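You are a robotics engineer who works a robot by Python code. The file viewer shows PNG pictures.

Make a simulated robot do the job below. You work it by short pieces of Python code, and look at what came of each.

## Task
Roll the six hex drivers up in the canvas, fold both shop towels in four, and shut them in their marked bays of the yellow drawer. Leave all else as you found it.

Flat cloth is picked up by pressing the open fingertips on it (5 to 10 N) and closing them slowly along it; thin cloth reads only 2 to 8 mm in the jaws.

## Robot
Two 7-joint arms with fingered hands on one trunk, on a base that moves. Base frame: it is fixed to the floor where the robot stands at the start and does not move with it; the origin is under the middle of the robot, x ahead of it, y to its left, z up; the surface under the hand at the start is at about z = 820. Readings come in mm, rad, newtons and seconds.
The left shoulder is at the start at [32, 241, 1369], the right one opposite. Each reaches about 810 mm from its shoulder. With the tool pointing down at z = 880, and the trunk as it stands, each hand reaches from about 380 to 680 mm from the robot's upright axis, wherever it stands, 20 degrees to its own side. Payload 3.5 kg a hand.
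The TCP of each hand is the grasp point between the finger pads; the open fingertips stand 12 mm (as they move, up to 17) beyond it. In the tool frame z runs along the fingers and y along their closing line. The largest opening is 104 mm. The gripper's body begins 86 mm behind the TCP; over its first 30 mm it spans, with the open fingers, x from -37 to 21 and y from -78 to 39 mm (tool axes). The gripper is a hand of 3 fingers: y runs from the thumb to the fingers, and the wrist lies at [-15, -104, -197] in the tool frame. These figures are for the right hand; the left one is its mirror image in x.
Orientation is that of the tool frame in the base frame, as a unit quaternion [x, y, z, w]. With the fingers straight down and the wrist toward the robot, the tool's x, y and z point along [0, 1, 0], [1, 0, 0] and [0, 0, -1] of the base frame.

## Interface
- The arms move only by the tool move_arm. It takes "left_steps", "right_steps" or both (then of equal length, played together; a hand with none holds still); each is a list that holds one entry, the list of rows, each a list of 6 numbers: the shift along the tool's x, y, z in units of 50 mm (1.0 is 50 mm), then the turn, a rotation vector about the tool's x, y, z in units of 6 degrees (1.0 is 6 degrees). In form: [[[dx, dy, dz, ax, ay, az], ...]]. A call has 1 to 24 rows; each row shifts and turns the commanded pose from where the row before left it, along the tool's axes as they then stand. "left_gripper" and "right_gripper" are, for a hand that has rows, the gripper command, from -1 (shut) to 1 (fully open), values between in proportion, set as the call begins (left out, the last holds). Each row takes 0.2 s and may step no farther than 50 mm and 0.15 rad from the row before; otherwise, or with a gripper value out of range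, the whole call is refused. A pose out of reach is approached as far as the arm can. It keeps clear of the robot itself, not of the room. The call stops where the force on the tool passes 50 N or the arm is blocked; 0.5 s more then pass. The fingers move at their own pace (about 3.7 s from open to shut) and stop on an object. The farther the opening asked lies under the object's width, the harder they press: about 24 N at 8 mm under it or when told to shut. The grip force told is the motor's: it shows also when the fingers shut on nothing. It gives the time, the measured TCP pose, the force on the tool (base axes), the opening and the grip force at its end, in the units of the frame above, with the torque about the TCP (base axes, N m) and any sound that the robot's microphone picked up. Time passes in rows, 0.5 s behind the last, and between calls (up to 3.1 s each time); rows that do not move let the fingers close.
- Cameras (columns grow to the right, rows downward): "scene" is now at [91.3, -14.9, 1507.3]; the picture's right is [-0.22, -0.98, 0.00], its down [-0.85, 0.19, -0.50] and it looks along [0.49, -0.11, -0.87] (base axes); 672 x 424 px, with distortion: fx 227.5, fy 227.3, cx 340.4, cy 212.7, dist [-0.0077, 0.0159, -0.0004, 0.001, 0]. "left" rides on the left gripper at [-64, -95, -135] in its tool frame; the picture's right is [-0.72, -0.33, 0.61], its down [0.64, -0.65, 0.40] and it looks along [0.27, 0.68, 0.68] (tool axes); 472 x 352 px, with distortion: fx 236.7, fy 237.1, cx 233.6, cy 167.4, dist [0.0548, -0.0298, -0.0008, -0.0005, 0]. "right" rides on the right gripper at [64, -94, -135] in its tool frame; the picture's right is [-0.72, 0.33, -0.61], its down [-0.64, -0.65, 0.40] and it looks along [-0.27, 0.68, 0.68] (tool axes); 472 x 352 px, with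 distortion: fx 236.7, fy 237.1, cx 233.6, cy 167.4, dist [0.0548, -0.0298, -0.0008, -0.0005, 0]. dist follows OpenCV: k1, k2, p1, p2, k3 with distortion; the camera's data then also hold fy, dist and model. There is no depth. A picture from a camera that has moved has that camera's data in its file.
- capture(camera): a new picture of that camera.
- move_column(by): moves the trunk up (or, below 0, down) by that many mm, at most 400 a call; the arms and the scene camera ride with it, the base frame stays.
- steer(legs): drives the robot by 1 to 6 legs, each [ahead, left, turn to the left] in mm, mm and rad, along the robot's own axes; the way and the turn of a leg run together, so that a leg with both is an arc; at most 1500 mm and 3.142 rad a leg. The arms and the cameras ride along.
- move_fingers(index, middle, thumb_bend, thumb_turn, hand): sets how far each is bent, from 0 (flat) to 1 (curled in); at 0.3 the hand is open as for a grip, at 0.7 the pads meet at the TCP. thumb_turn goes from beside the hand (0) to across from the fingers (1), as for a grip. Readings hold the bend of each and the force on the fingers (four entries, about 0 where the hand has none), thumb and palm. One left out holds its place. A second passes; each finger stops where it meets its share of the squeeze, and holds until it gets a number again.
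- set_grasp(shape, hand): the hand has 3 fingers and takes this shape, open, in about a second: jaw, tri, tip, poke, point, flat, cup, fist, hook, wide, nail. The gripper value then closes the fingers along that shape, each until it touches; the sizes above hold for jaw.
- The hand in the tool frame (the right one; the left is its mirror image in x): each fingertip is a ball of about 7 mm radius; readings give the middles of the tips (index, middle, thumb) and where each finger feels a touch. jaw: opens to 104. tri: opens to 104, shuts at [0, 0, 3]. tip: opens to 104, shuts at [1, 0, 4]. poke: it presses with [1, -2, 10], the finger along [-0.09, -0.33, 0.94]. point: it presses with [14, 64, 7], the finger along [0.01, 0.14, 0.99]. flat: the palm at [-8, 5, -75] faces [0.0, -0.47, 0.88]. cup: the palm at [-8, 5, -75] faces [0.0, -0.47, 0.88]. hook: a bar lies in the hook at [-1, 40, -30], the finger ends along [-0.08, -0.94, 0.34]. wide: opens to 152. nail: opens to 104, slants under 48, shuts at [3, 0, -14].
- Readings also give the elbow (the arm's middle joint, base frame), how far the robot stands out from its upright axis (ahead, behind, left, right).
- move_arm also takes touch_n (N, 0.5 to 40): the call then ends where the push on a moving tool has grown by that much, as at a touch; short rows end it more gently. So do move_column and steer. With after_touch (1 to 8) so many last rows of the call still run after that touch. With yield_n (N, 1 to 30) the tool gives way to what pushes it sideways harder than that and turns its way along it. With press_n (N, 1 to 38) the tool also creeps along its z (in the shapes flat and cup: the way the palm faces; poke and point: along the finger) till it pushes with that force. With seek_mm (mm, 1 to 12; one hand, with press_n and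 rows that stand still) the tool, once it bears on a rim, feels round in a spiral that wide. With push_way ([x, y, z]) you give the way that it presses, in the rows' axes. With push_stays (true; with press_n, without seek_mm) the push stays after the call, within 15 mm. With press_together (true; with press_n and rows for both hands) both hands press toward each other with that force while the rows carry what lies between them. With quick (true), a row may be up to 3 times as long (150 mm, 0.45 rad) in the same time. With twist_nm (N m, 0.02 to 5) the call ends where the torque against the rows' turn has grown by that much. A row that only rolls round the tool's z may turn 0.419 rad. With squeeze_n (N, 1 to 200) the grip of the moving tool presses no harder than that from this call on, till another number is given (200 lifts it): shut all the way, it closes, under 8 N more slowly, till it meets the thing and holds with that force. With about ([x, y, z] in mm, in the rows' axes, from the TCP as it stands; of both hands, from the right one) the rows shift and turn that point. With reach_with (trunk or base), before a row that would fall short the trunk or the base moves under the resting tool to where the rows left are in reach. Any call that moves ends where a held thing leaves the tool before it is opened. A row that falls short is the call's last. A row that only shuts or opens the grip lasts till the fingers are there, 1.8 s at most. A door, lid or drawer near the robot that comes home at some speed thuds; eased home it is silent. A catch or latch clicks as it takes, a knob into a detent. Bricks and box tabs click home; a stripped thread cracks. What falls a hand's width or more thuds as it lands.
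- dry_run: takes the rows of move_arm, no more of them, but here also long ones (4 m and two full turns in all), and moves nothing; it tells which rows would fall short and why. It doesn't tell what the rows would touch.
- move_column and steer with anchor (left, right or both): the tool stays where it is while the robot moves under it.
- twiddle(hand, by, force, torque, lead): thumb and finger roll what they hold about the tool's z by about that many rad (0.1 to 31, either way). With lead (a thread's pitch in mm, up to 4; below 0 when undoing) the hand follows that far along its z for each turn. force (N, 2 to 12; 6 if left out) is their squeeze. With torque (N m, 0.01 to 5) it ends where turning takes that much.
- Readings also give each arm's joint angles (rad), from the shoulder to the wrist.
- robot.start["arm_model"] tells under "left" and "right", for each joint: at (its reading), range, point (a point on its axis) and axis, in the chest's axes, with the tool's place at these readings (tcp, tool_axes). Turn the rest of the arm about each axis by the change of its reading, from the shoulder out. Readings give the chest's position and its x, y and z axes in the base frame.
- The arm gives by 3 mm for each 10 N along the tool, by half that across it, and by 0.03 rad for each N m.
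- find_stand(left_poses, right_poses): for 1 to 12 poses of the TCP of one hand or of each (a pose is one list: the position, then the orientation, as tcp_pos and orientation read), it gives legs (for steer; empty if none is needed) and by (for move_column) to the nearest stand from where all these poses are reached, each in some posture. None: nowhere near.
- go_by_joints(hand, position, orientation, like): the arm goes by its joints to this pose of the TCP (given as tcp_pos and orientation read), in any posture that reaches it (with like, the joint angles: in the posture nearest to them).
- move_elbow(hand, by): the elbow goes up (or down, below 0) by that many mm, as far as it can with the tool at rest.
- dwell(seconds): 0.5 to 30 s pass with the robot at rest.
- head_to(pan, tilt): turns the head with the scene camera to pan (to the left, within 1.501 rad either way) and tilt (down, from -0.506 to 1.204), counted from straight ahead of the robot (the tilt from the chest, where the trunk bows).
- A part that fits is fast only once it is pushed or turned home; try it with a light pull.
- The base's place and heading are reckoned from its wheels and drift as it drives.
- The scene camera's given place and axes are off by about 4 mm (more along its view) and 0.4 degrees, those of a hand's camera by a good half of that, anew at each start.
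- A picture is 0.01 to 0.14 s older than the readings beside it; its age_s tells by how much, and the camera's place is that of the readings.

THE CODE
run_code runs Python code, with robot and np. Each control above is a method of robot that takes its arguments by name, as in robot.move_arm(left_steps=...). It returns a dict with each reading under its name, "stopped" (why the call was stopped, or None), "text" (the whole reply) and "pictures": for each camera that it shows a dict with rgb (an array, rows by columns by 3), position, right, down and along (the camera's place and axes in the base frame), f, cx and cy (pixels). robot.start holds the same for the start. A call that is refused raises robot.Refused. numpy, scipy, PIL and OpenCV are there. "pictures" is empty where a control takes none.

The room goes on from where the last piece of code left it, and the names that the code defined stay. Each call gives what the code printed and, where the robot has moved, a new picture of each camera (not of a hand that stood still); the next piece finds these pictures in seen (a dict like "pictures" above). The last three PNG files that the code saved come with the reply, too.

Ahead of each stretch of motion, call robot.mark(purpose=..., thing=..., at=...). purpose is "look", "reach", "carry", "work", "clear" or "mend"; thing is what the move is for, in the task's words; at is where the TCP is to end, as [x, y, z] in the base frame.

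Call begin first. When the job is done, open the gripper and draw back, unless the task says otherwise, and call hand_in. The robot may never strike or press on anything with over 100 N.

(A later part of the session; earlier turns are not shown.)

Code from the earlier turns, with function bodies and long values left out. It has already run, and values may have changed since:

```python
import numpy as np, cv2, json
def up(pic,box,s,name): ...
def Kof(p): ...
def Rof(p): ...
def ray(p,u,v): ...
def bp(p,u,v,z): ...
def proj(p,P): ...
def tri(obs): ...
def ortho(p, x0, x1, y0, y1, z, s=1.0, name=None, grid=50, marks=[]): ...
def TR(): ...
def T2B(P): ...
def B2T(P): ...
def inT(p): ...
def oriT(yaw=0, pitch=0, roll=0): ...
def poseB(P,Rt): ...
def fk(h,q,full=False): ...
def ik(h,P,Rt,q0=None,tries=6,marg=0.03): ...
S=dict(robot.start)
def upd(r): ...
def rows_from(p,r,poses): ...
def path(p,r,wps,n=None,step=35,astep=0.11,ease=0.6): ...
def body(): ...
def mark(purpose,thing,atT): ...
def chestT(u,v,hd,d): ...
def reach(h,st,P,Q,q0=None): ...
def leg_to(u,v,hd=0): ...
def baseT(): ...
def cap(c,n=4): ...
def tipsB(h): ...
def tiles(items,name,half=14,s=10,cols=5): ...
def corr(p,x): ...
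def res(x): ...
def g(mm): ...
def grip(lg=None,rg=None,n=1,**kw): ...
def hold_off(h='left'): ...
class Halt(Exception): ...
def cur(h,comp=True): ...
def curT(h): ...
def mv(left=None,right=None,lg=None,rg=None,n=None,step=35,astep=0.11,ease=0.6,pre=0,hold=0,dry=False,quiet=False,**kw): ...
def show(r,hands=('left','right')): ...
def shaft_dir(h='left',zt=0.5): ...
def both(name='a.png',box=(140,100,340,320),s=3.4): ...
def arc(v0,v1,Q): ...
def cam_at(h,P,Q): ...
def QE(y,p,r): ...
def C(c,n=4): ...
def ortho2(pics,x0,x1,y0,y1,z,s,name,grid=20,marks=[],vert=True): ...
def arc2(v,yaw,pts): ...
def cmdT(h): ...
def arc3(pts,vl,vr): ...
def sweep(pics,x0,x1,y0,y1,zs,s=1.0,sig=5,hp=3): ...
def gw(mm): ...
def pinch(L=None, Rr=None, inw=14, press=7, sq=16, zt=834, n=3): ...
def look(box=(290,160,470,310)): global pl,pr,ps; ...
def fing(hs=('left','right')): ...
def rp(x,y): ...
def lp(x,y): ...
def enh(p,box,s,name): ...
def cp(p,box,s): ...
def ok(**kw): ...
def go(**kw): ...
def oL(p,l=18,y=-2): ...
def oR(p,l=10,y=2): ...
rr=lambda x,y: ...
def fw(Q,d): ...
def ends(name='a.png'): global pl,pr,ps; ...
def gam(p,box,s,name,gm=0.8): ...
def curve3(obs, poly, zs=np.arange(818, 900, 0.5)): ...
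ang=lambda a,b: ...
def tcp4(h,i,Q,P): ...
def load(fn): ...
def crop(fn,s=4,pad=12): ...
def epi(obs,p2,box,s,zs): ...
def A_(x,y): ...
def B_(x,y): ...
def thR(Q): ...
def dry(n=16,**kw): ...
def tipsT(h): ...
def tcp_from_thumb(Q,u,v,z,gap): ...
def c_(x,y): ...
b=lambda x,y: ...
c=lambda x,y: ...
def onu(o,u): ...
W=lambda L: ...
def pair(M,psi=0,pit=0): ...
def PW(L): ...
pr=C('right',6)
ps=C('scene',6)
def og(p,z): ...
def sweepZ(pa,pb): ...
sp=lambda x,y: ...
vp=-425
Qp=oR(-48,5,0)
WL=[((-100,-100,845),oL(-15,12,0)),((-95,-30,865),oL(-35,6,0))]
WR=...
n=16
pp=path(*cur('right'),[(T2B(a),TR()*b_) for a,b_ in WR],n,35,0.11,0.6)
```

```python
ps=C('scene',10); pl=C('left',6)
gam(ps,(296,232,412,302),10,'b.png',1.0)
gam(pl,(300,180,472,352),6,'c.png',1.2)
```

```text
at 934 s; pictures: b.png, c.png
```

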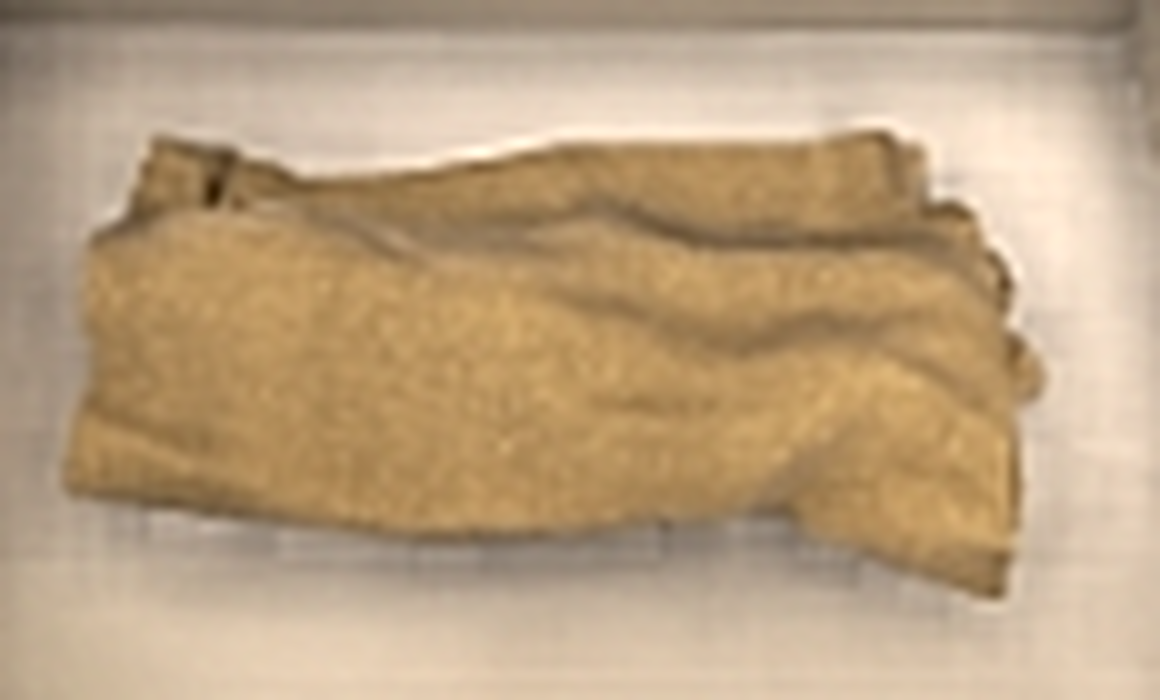

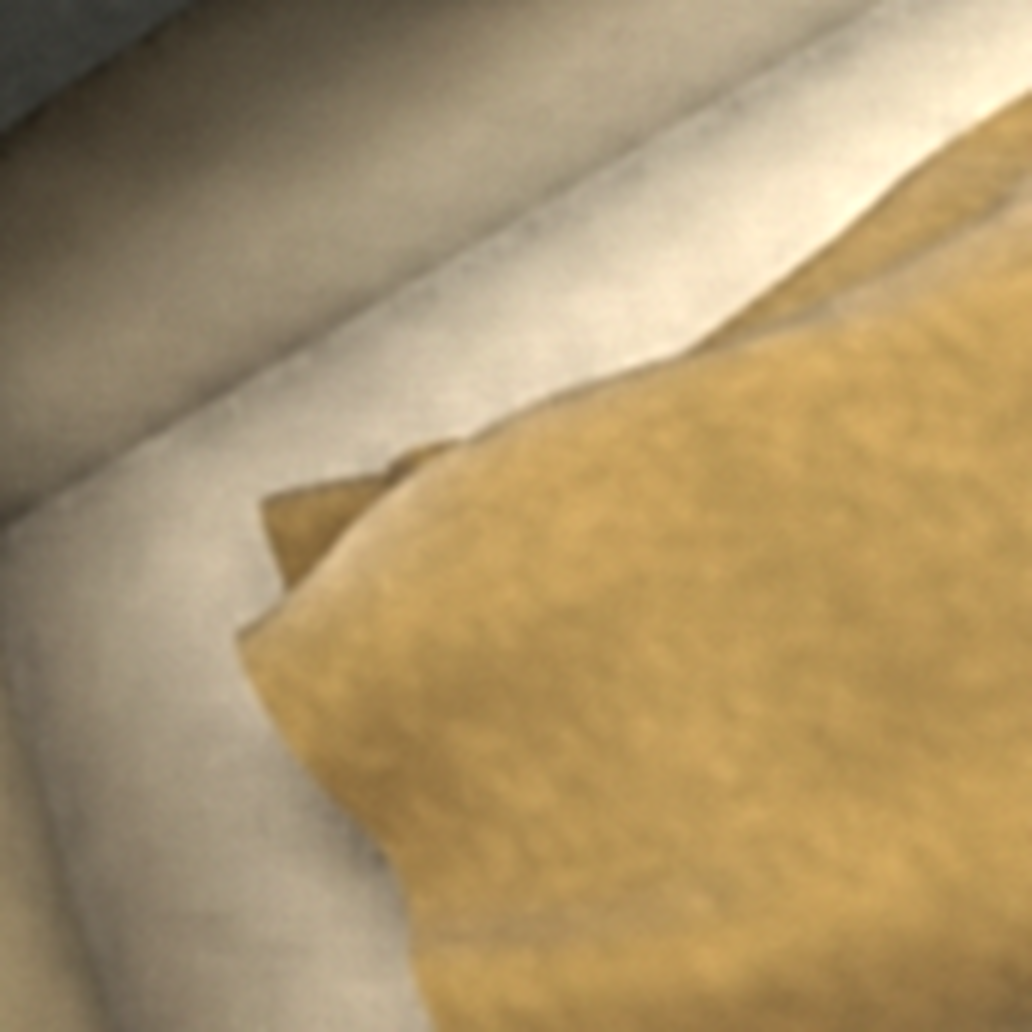

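```python
QLt,QRt=oL(-4,11,0),oR(-4,10,0)
aL,aR=np.array([-70,-115,770.]),np.array([-80,-240,752.])
WR=[((-286,vp,782),Qp),((-268,vp,816),oR(-50,5,0)),((-195,-392,832),oR(-45,5,0)),((-120,-300,825),oR(-24,8,0)),(aR+[-4,-5,28],QRt),(aR,QRt)]
WL=[((-88,-55,855),oL(-26,7,0)),((-76,-100,815),oL(-10,10,0)),(aL,QLt)]
mark('reach','canvas roll',aR)
r=go(left=WL,right=WR,n=20,lg=-1,rg=-1,squeeze_n=20)
print(tipsT('left'),tipsT('right'))
look((250,190,470,340))
```

```text
L [ -68.8 -115.   769.3] ypr [  0.3  -4.  -10.8] F [-1.3  0.7 -0.4] gap 64.5 grip 0.1 q [0.75, 0.47, -1.39, 1.92, 0.0, -1.31, 1.53]
R [ -78.8 -240.   751.6] ypr [-0.1 -3.9 10.3] F [ 0.4  1.  -0.3] gap 0.0 grip 0.0 q [0.86, 0.68, -1.58, 2.0, 0.0, -1.18, 1.69]
[[-20.0, -122.0, 767.0], [-66.0, -105.0, 764.0], [-118.0, -116.0, 763.0]] [[-69.0, -234.0, 749.0], [-75.0, -250.0, 746.0], [-82.0, -239.0, 748.0]]
at 939 s; pictures: scene, right, left, a.png, s.png
```

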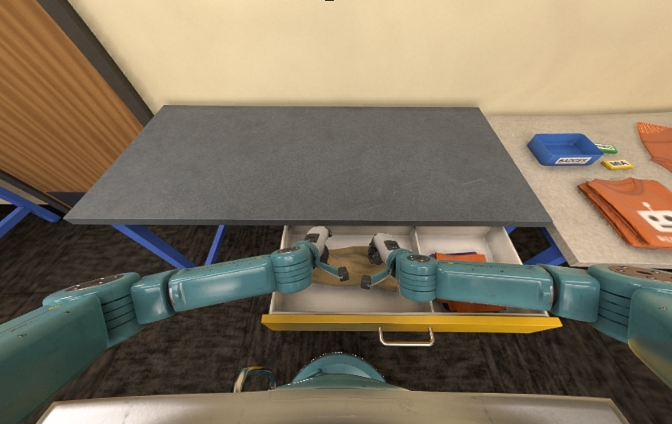

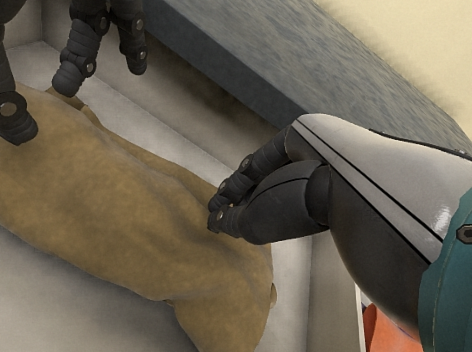

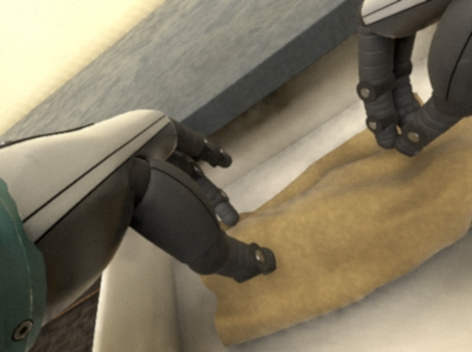

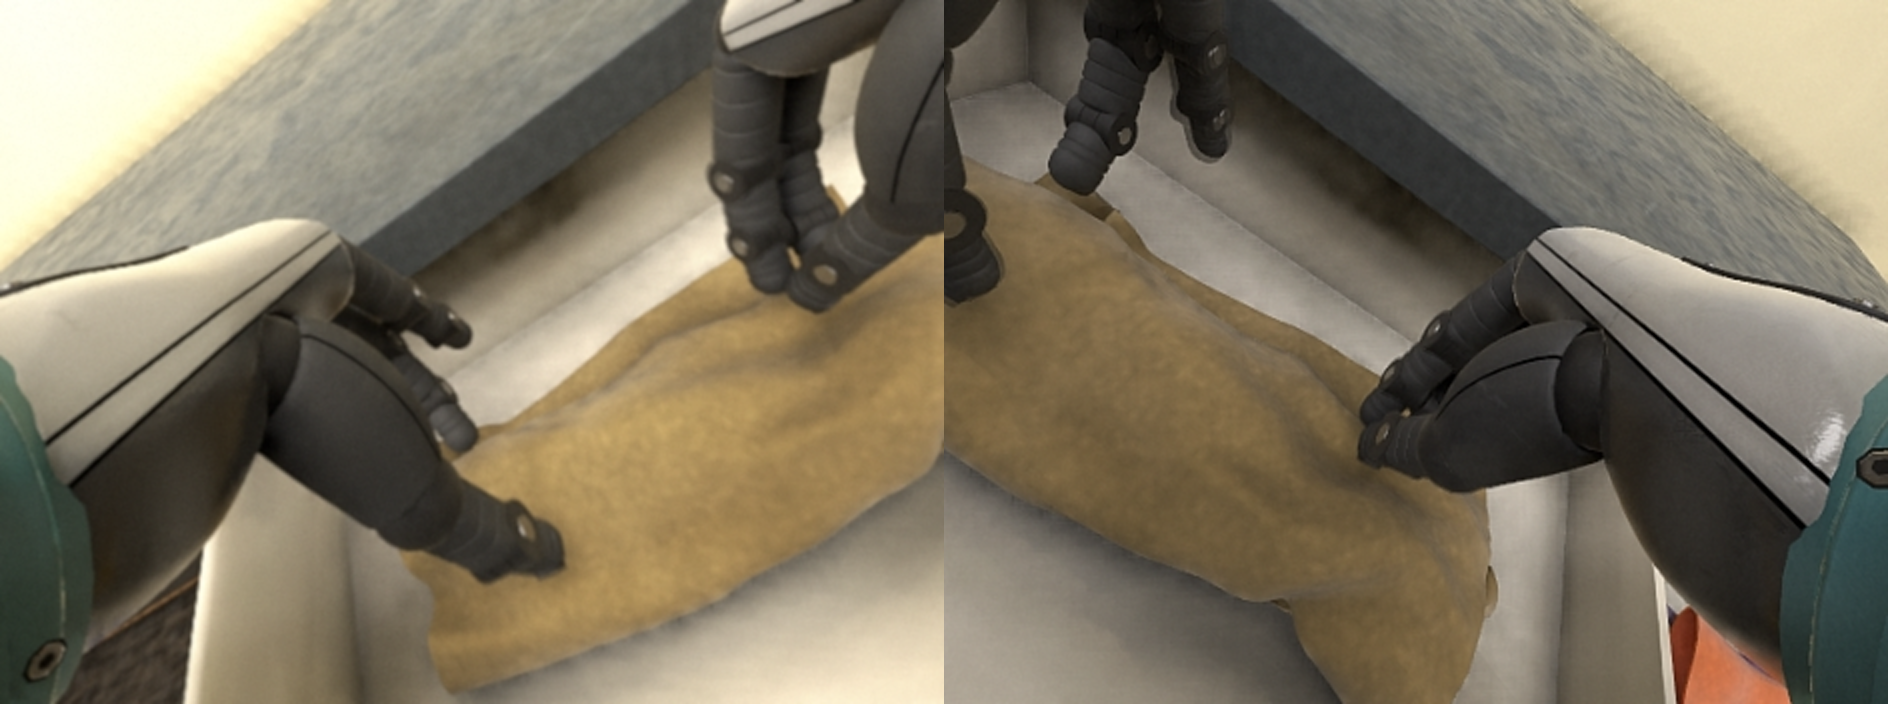

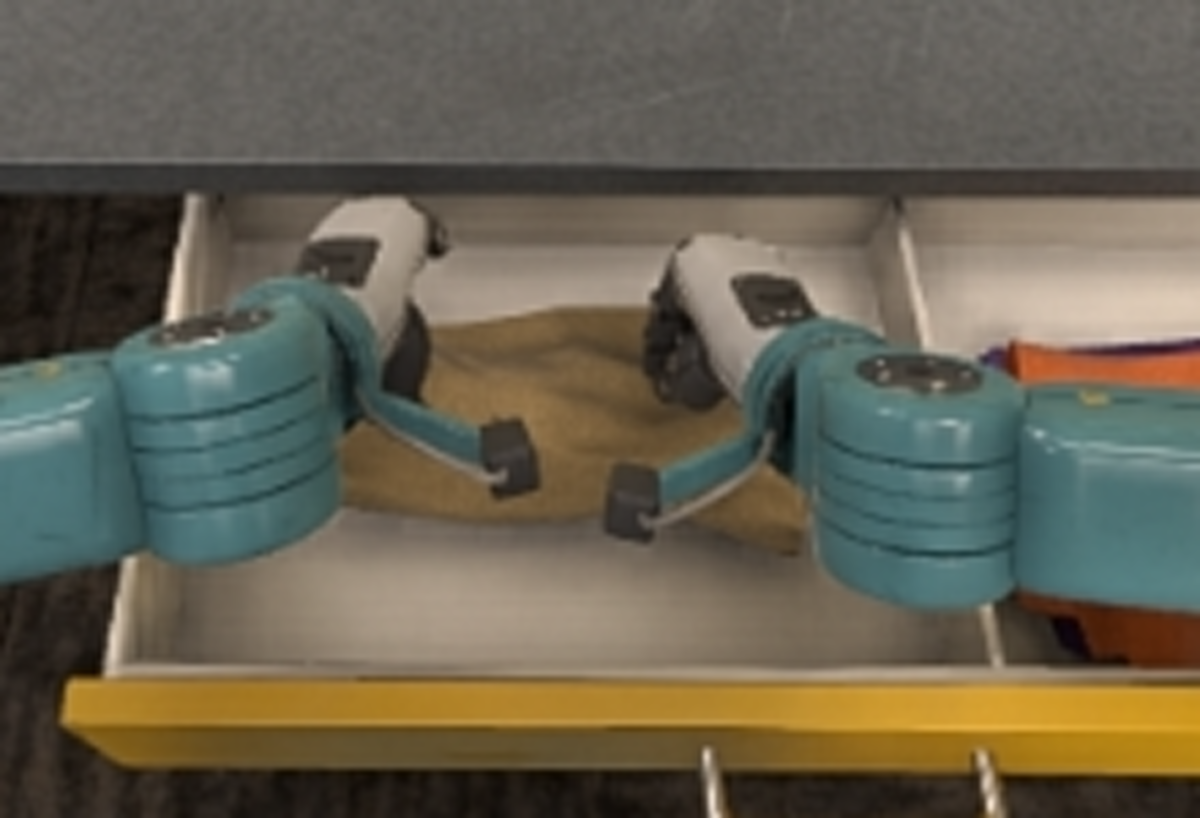

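```python
r=grip(-1,None,n=1)
print(tipsT('left'))
if S['left_opening']<12 if 'left_opening' in S else np.linalg.norm(np.array(S['left_fingertips'][0])-np.array(S['left_fingertips'][2]))<28:
    mark('work','canvas roll',(-140,-115,745))
    r=mv(left=[],right=[],n=8,press_n=3)
    print(tipsT('left'),tipsT('right'))
look((250,190,470,340))
```

```text
L [ -68.9 -114.8  769.6] ypr [  0.3  -4.  -10.8] F [-1.4  0.7 -0.5] gap 20.8 grip 0.0 q [0.75, 0.47, -1.39, 1.93, 0.0, -1.31, 1.53]
[[-14.0, -121.0, 771.0], [-66.0, -105.0, 764.0], [-74.0, -116.0, 767.0]]
at 943 s; pictures: scene, left, a.png, s.png
```

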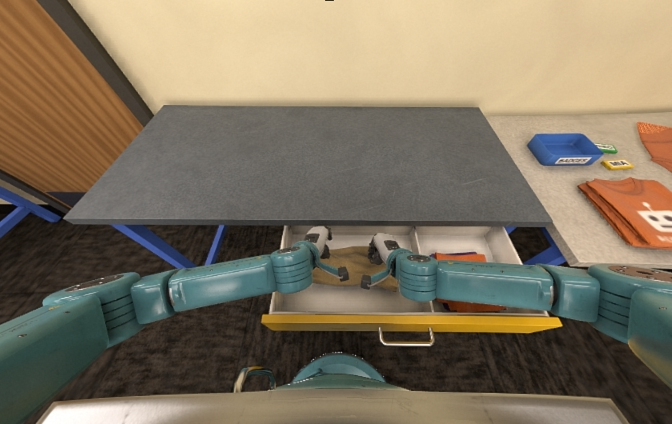

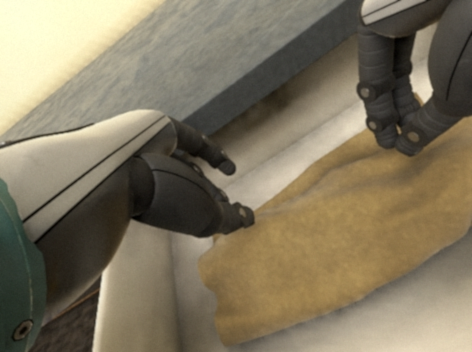

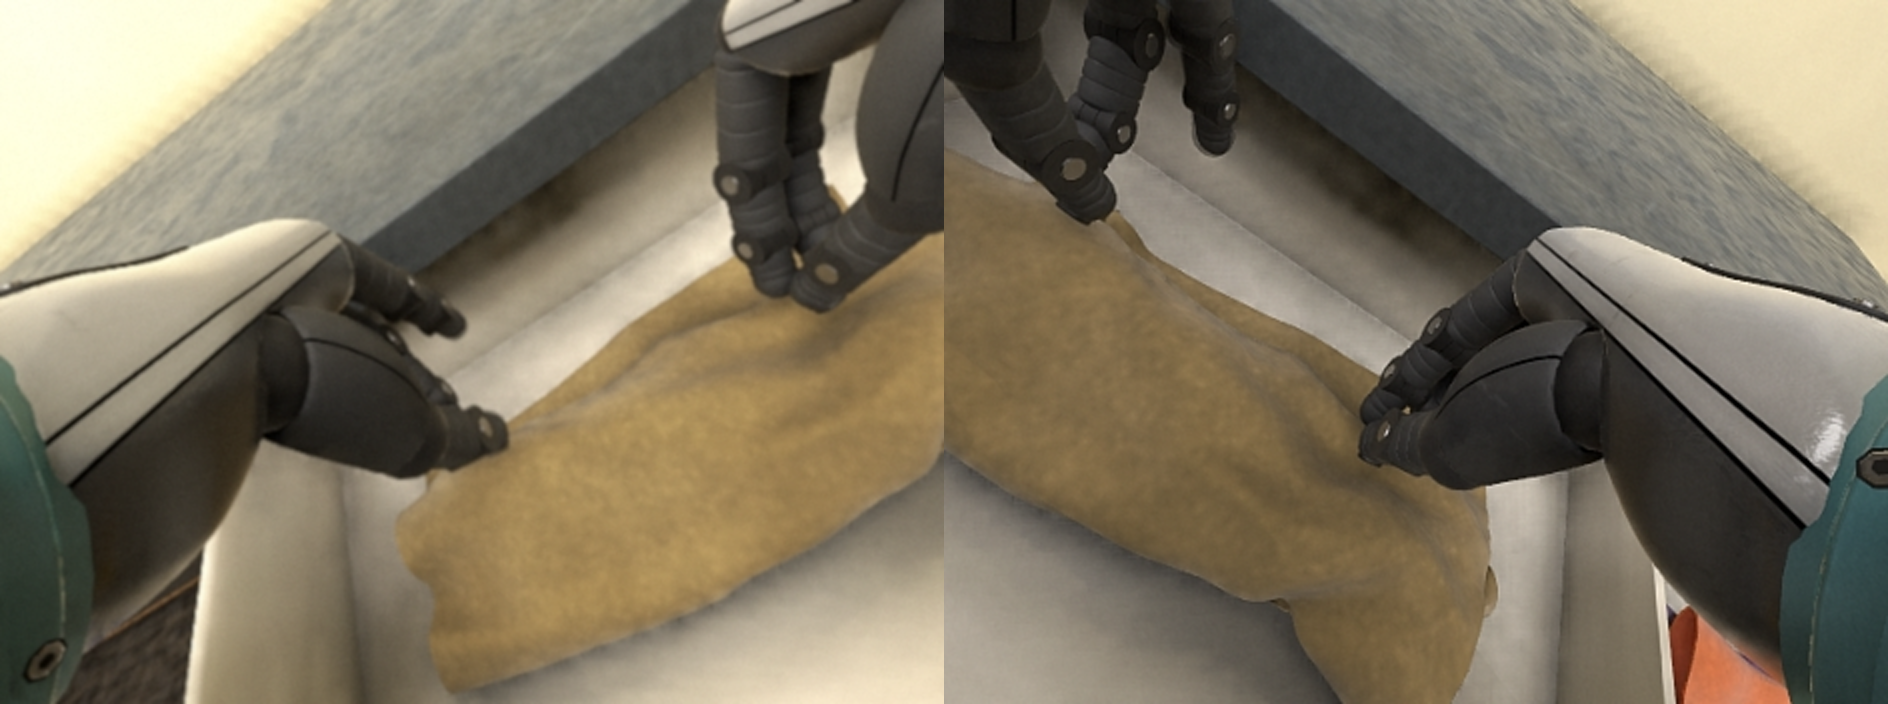

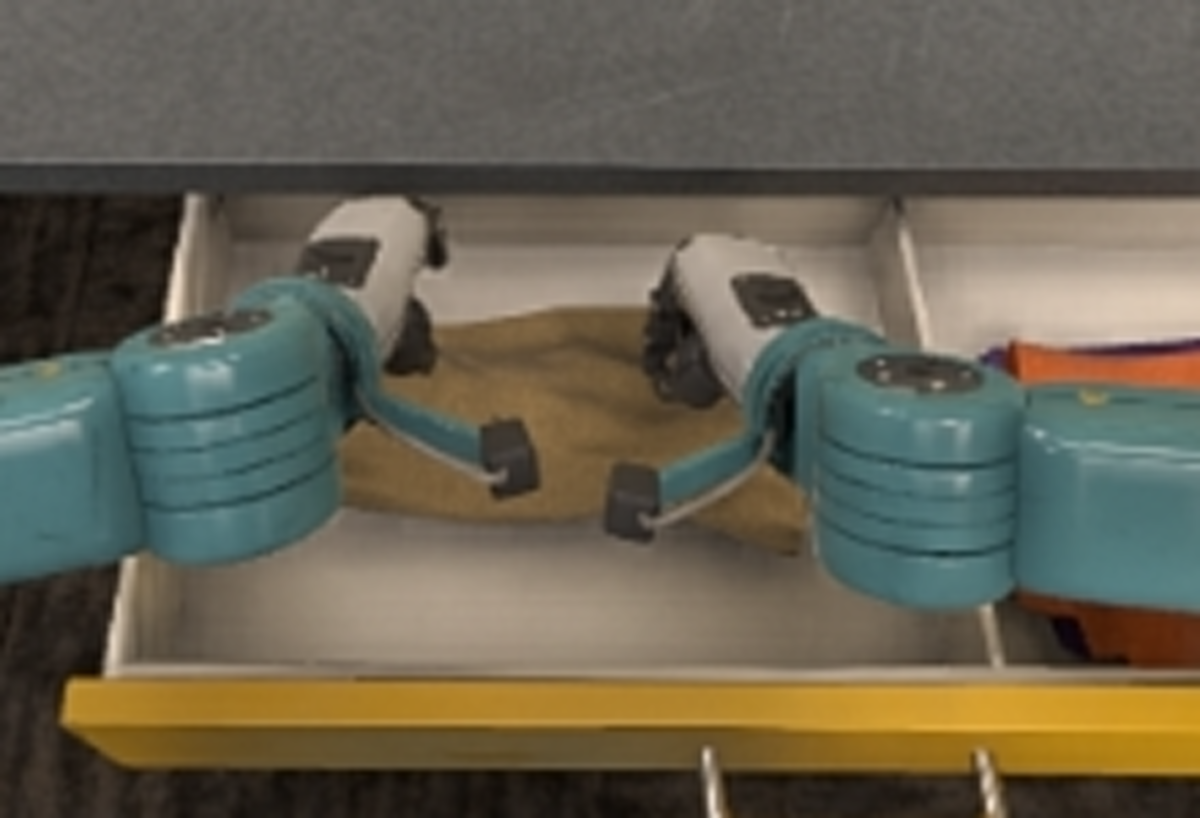

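```python
print(r['text'])
print({k:v for k,v in S.items() if k.startswith('left') and k!='left_pictures'})
```

```text
time: 942.1
left_tcp_pos: [439.7, -175.9, 769.6]
left_orientation: [0.837, 0.538, -0.06, 0.08]
left_contact_force: [-1.0, 1.2, -0.5]
left_mean force: [-0.8, 1.39, -0.38]
left_ft_torque: [-0.19, -0.12, -0.02]
left_finger_gap: 20.8
left_finger_force: 0.0
left_shape: wide
left_bend: [0.32, 0.71, 0.75, 1.0]
left_finger forces: [0.0, 0.0, 0.0, 0.0, 0.1, 0.0]
left_fingertips: [[-5.7, 54.5, 3.8], [10.7, 2.9, 3.6], [-0.5, -5.1, 2.5]]
left_joint angles: [0.754, 0.466, -1.393, 1.927, 0.0, -1.306, 1.529]
left_elbow: [400.0, 195.0, 971.0]
right_tcp_pos: [378.6, -286.0, 751.8]
right_orientation: [0.836, 0.54, 0.094, -0.019]
right_contact_force: [1.0, 0.5, -0.5]
right_mean force: [0.92, 0.7, -0.34]
right_ft_torque: [-0.06, 0.07, -0.05]
right_finger_gap: 0.0
right_finger_force: 2.9
right_shape: wide
right_bend: [0.69, 0.71, 0.7, 1.0]
right_finger forces: [0.0, 0.0, 0.0, 0.0, 0.0, 0.0]
right_fingertips: [[5.6, 6.2, 4.2], [-11.0, 3.8, 3.7], [1.1, -3.9, 3.0]]
right_joint angles: [0.86, 0.679, -1.578, 1.998, 0.0, -1.176, 1.686]
right_elbow: [84.0, -495.0, 1009.0]
left joints allow a turn about the tool's z of: [6.283, -1.222]
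trunk travel left (down, up): [-294.0, 460.0]
robot x, y, heading: [38.3, -26.6, -0.431]
stands out: [490.0, 240.0, 410.0, 470.0]
chest position: [82.9, -46.1, 1200.5]
chest axes: [[0.9015, -0.4122, -0.1318], [0.4158, 0.9094, 0.0], [0.1198, -0.0548, 0.9913]]
head pan, tilt: [0.0, 0.948]
{'left_tcp_pos': [439.7, -175.9, 769.6], 'left_orientation': [0.837, 0.538, -0.06, 0.08], 'left_contact_force': [-1.0, 1.2, -0.5], 'left_ft_torque': [-0.19, -0.12, -0.02], 'left_finger_gap': 20.8, 'left_finger_force': 0.0, 'left_shape': 'wide', 'left_bend': [0.32, 0.71, 0.75, 1.0], 'left_finger forces': [0.0, 0.0, 0.0, 0.0, 0.1, 0.0], 'left_fingertips': [[-5.7, 54.5, 3.8], [10.7, 2.9, 3.6], [-0.5, -5.1, 2.5]], 'left_joint angles': [0.754, 0.466, -1.393, 1.927, 0.0, -1.306, 1.529], 'left_elbow': [400.0, 195.0, 971.0], "left joints allow a turn about the tool's z of": [6.283, -1.222], 'left_mean force': [-0.8, 1.39, -0.38], 'left_touch': [None, None, [-1.7, -21.1, -2.9]], 'left hand out of reach, approached as far as the arm can': 'row 6 (row 6: the arm is stretched; short by 6.0 mm and 0.0 rad)'}
at 943 s; pictures: none, as the robot has not moved
```

```python
r=upd(robot.move_fingers(index=0.68,hand='left')); print(S['left_bend'],tipsT('left'))
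if S['left_bend'][0]>0.55:
    mark('work','canvas roll',(-140,-115,745))
    r=mv(left=[],right=[],n=8,press_n=3)
    print(tipsT('left'),tipsT('right'))
look((250,190,470,340))
```

```text
[0.67, 0.71, 0.7, 1.0] [[-59.0, -121.0, 767.0], [-66.0, -105.0, 764.0], [-74.0, -116.0, 766.0]]
L [ -68.6 -116.7  760.5] ypr [  0.3  -4.  -10.8] F [-0.7  0.3  0.4] gap 1.5 grip 0.1 q [0.74, 0.46, -1.4, 1.9, -0.02, -1.28, 1.53]
R [ -78.7 -238.6  740.5] ypr [-0.1 -3.9 10.3] F [-0.1  1.2  0. ] gap 0.0 grip 3.1 q [0.84, 0.66, -1.58, 1.96, -0.02, -1.15, 1.7]
[[-59.0, -123.0, 758.0], [-65.0, -107.0, 755.0], [-74.0, -118.0, 757.0]] [[-72.0, -232.0, 738.0], [-75.0, -249.0, 735.0], [-82.0, -237.0, 737.0]]
at 949 s; pictures: scene, right, left, a.png, s.png
```

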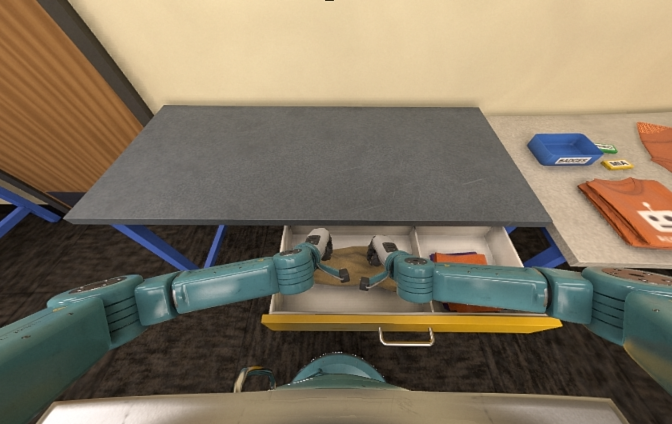

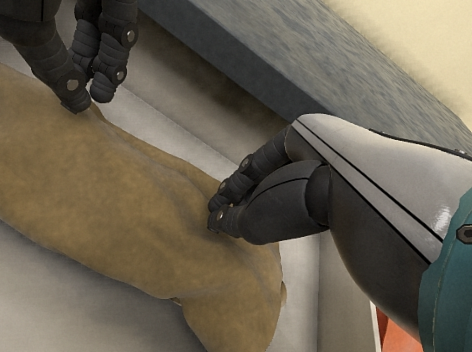

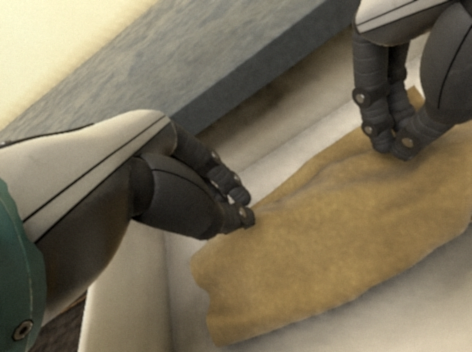

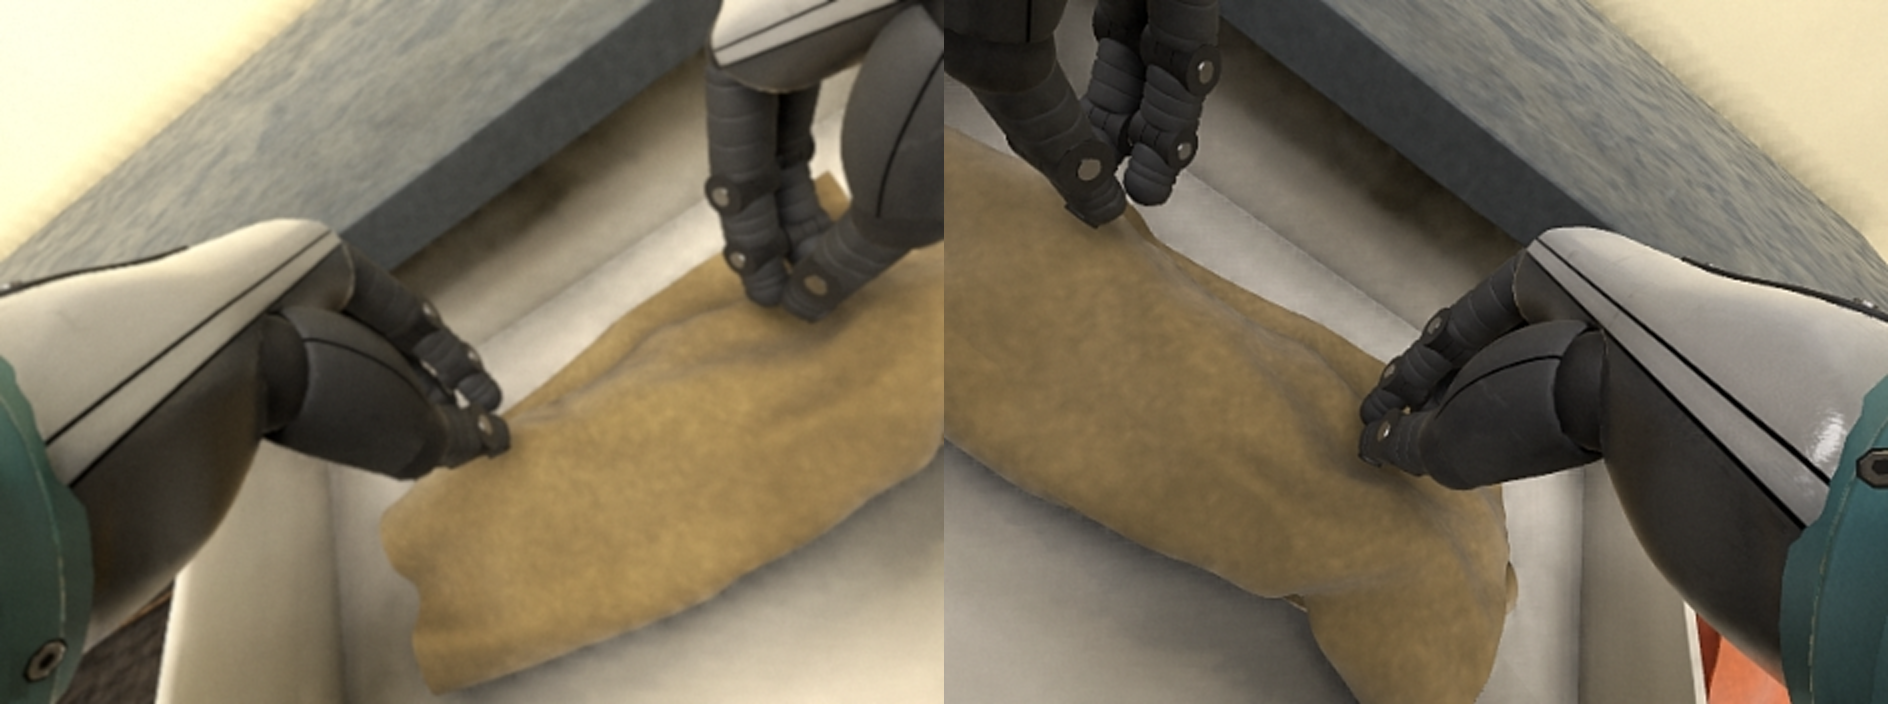

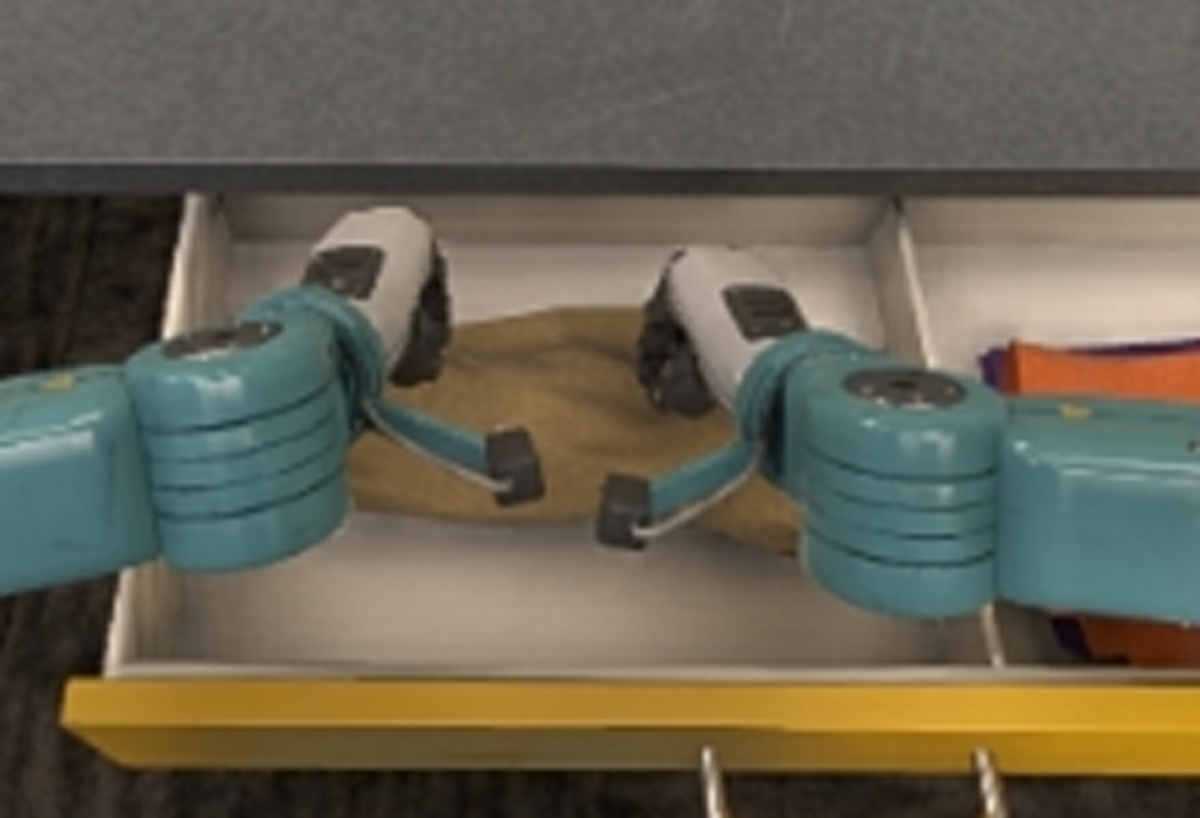

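```python
cl,cr=np.array(cmdT('left')),np.array(cmdT('right'))
r=mv(left=[(cl+[-35,0,0],QLt)],right=[(cr+[-35,0,0],QRt)],n=10,pre=8,ease=0.3,press_n=3.5)
print(tipsT('left'),tipsT('right'))
look((250,190,470,340))
ortho2([pl,pr],-200,20,-350,-10,712,2.6,'o.png')
```

```text
L [-102.6 -120.1  740.9] ypr [ -0.2  -4.  -11.3] F [-0.1  0.   0.1] gap 1.5 grip 0.0 q [0.65, 0.46, -1.43, 1.92, -0.12, -1.28, 1.57]
R [-111.6 -234.4  718. ] ypr [-0.1 -4.1  9.9] F [2.4 1.1 3.4] gap 0.0 grip 20.1 q [0.74, 0.65, -1.6, 1.96, -0.14, -1.18, 1.74]
[[-93.0, -126.0, 738.0], [-99.0, -110.0, 735.0], [-108.0, -122.0, 738.0]] [[-104.0, -232.0, 714.0], [-112.0, -243.0, 713.0], [-111.0, -234.0, 716.0]]
at 955 s; pictures: scene, right, left, a.png, s.png, o.png
```

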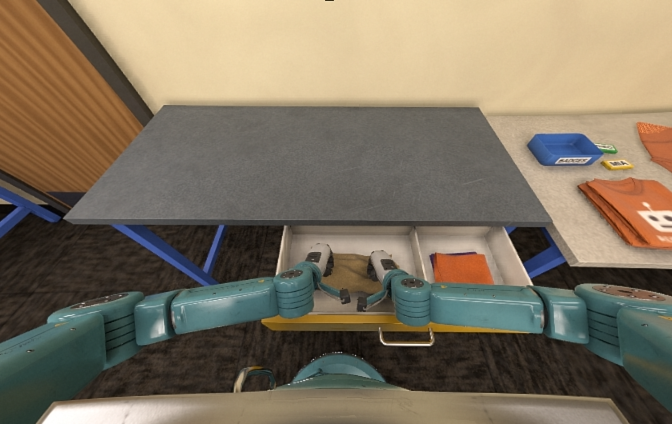

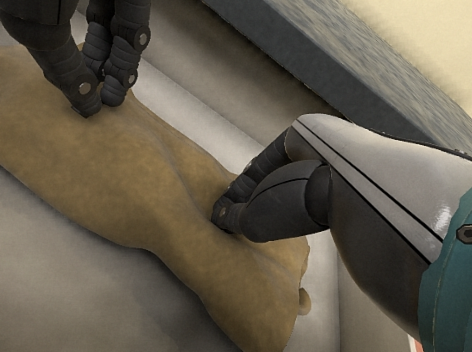

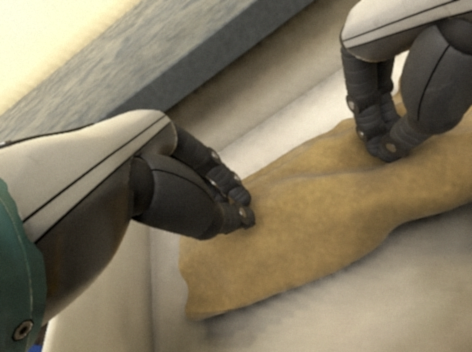

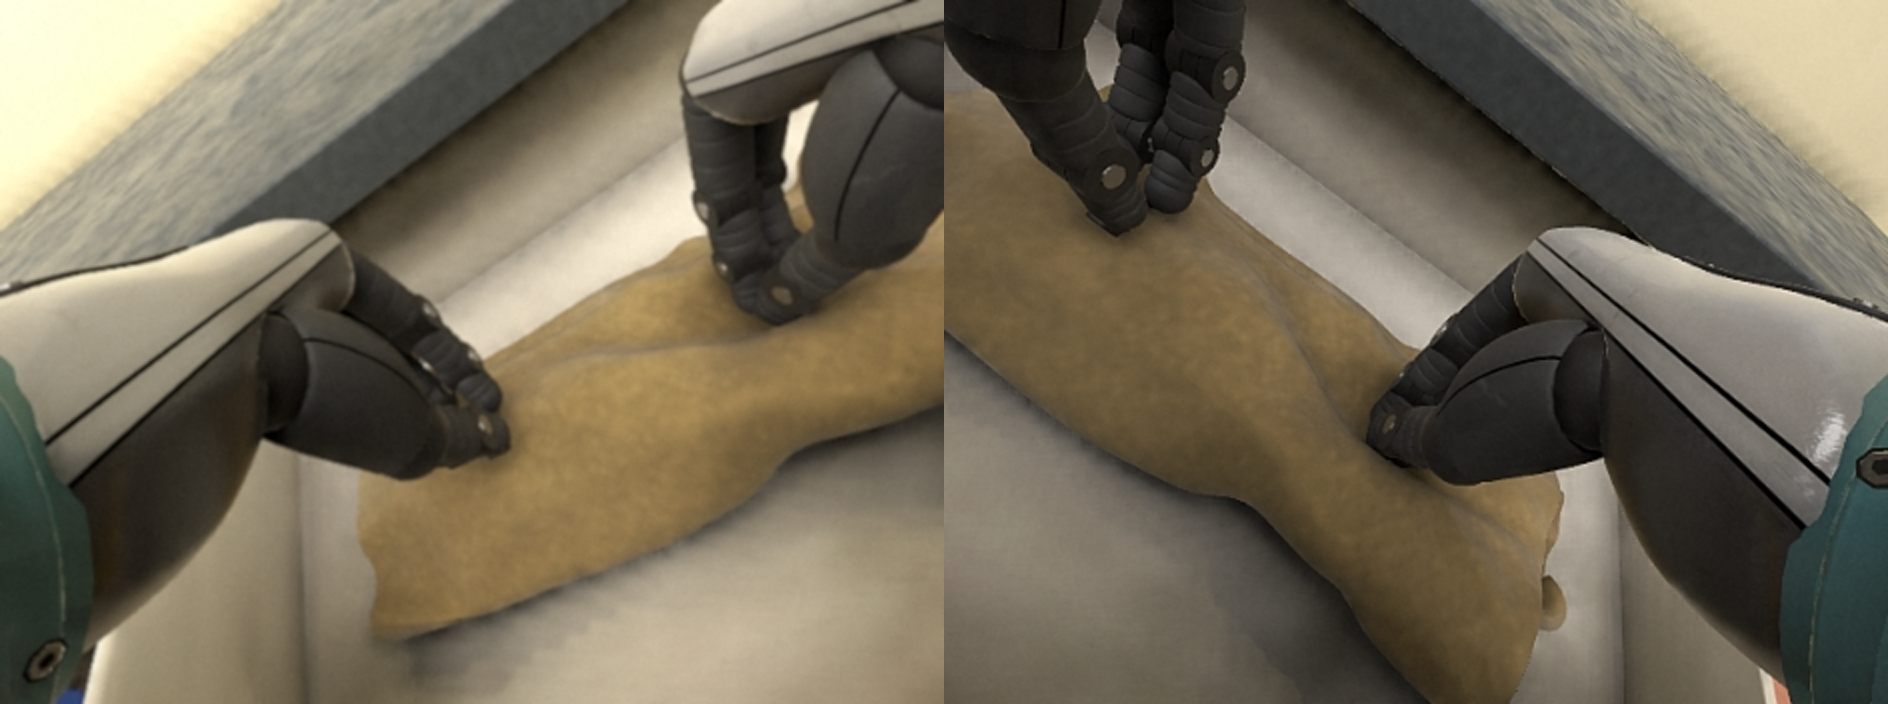

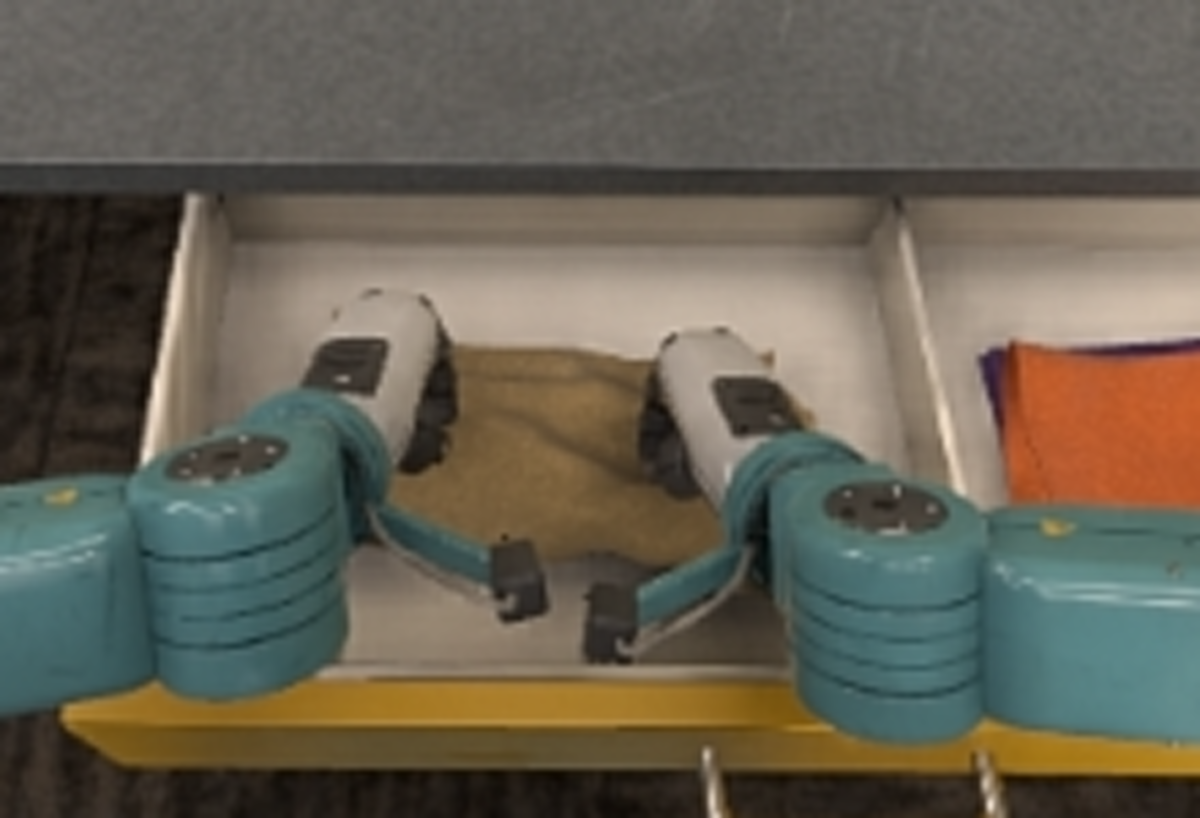

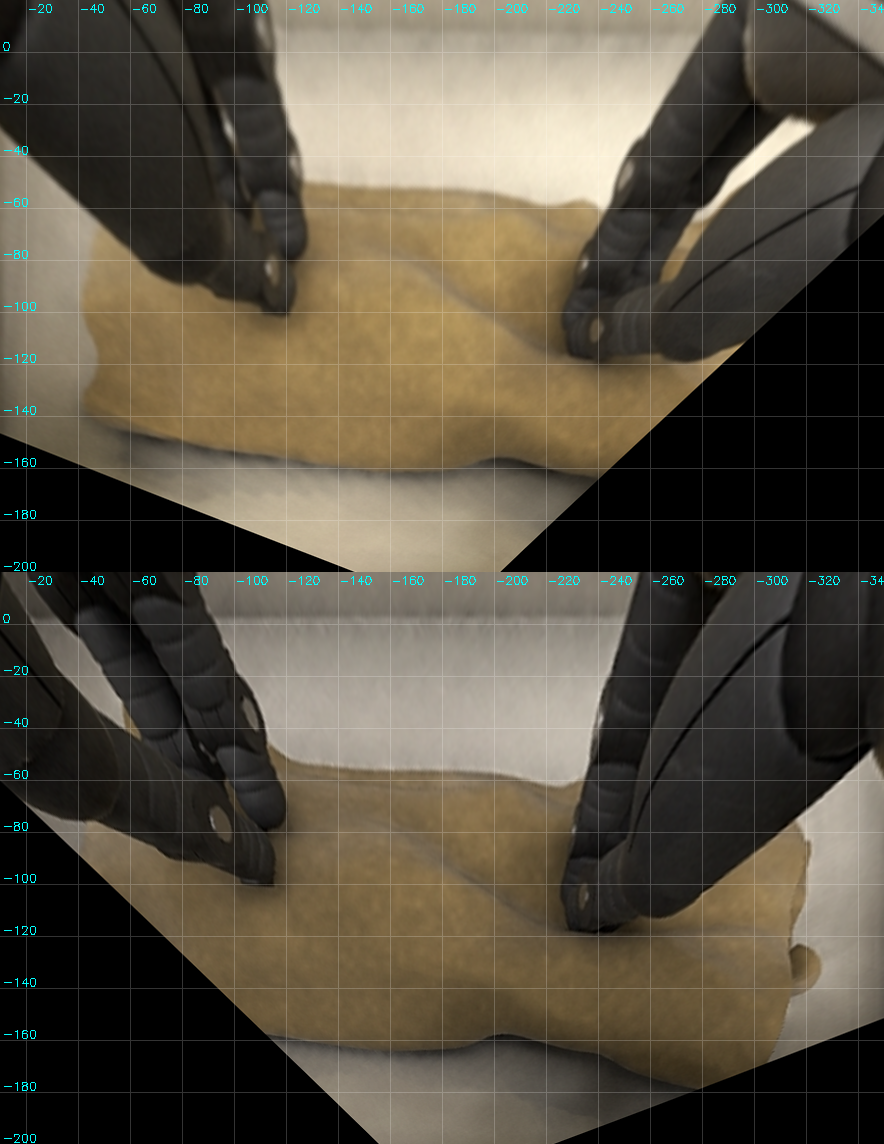

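```python
mark('clear','canvas roll',(-118,-285,825))
try: r=go(left=[((-101,-118,775),QLt),((-98,-85,835),oL(-16,10,0))],right=[((-110,-238,760),QRt),((-118,-285,825),oR(-20,8,0))],n=8)
except Halt as e: print('H',e)
look((250,190,470,340))
ortho2([pl,pr],-220,20,-350,-10,712,2.4,'o.png')
```

```text
L [-101.8 -118.7  767. ] ypr [ -0.2  -4.  -10.8] F [-1.1  0.5  0.3] gap 1.5 grip 0.0 q [0.68, 0.47, -1.4, 2.0, -0.08, -1.36, 1.53]
R [-111.  -237.1  750.2] ypr [-0.1 -4.   9.9] F [ 0.8  0.7 -0.9] gap 0.0 grip 19.8 q [0.78, 0.68, -1.57, 2.07, -0.08, -1.25, 1.68]
  > stopped in row 3 (left hand): the held thing left the tool; the commanded pose is now the measured one
H stopped in row 3 (left hand): the held thing left the tool; the commanded pose is now the measured one
at 956 s; pictures: scene, right, left, a.png, s.png, o.png
```

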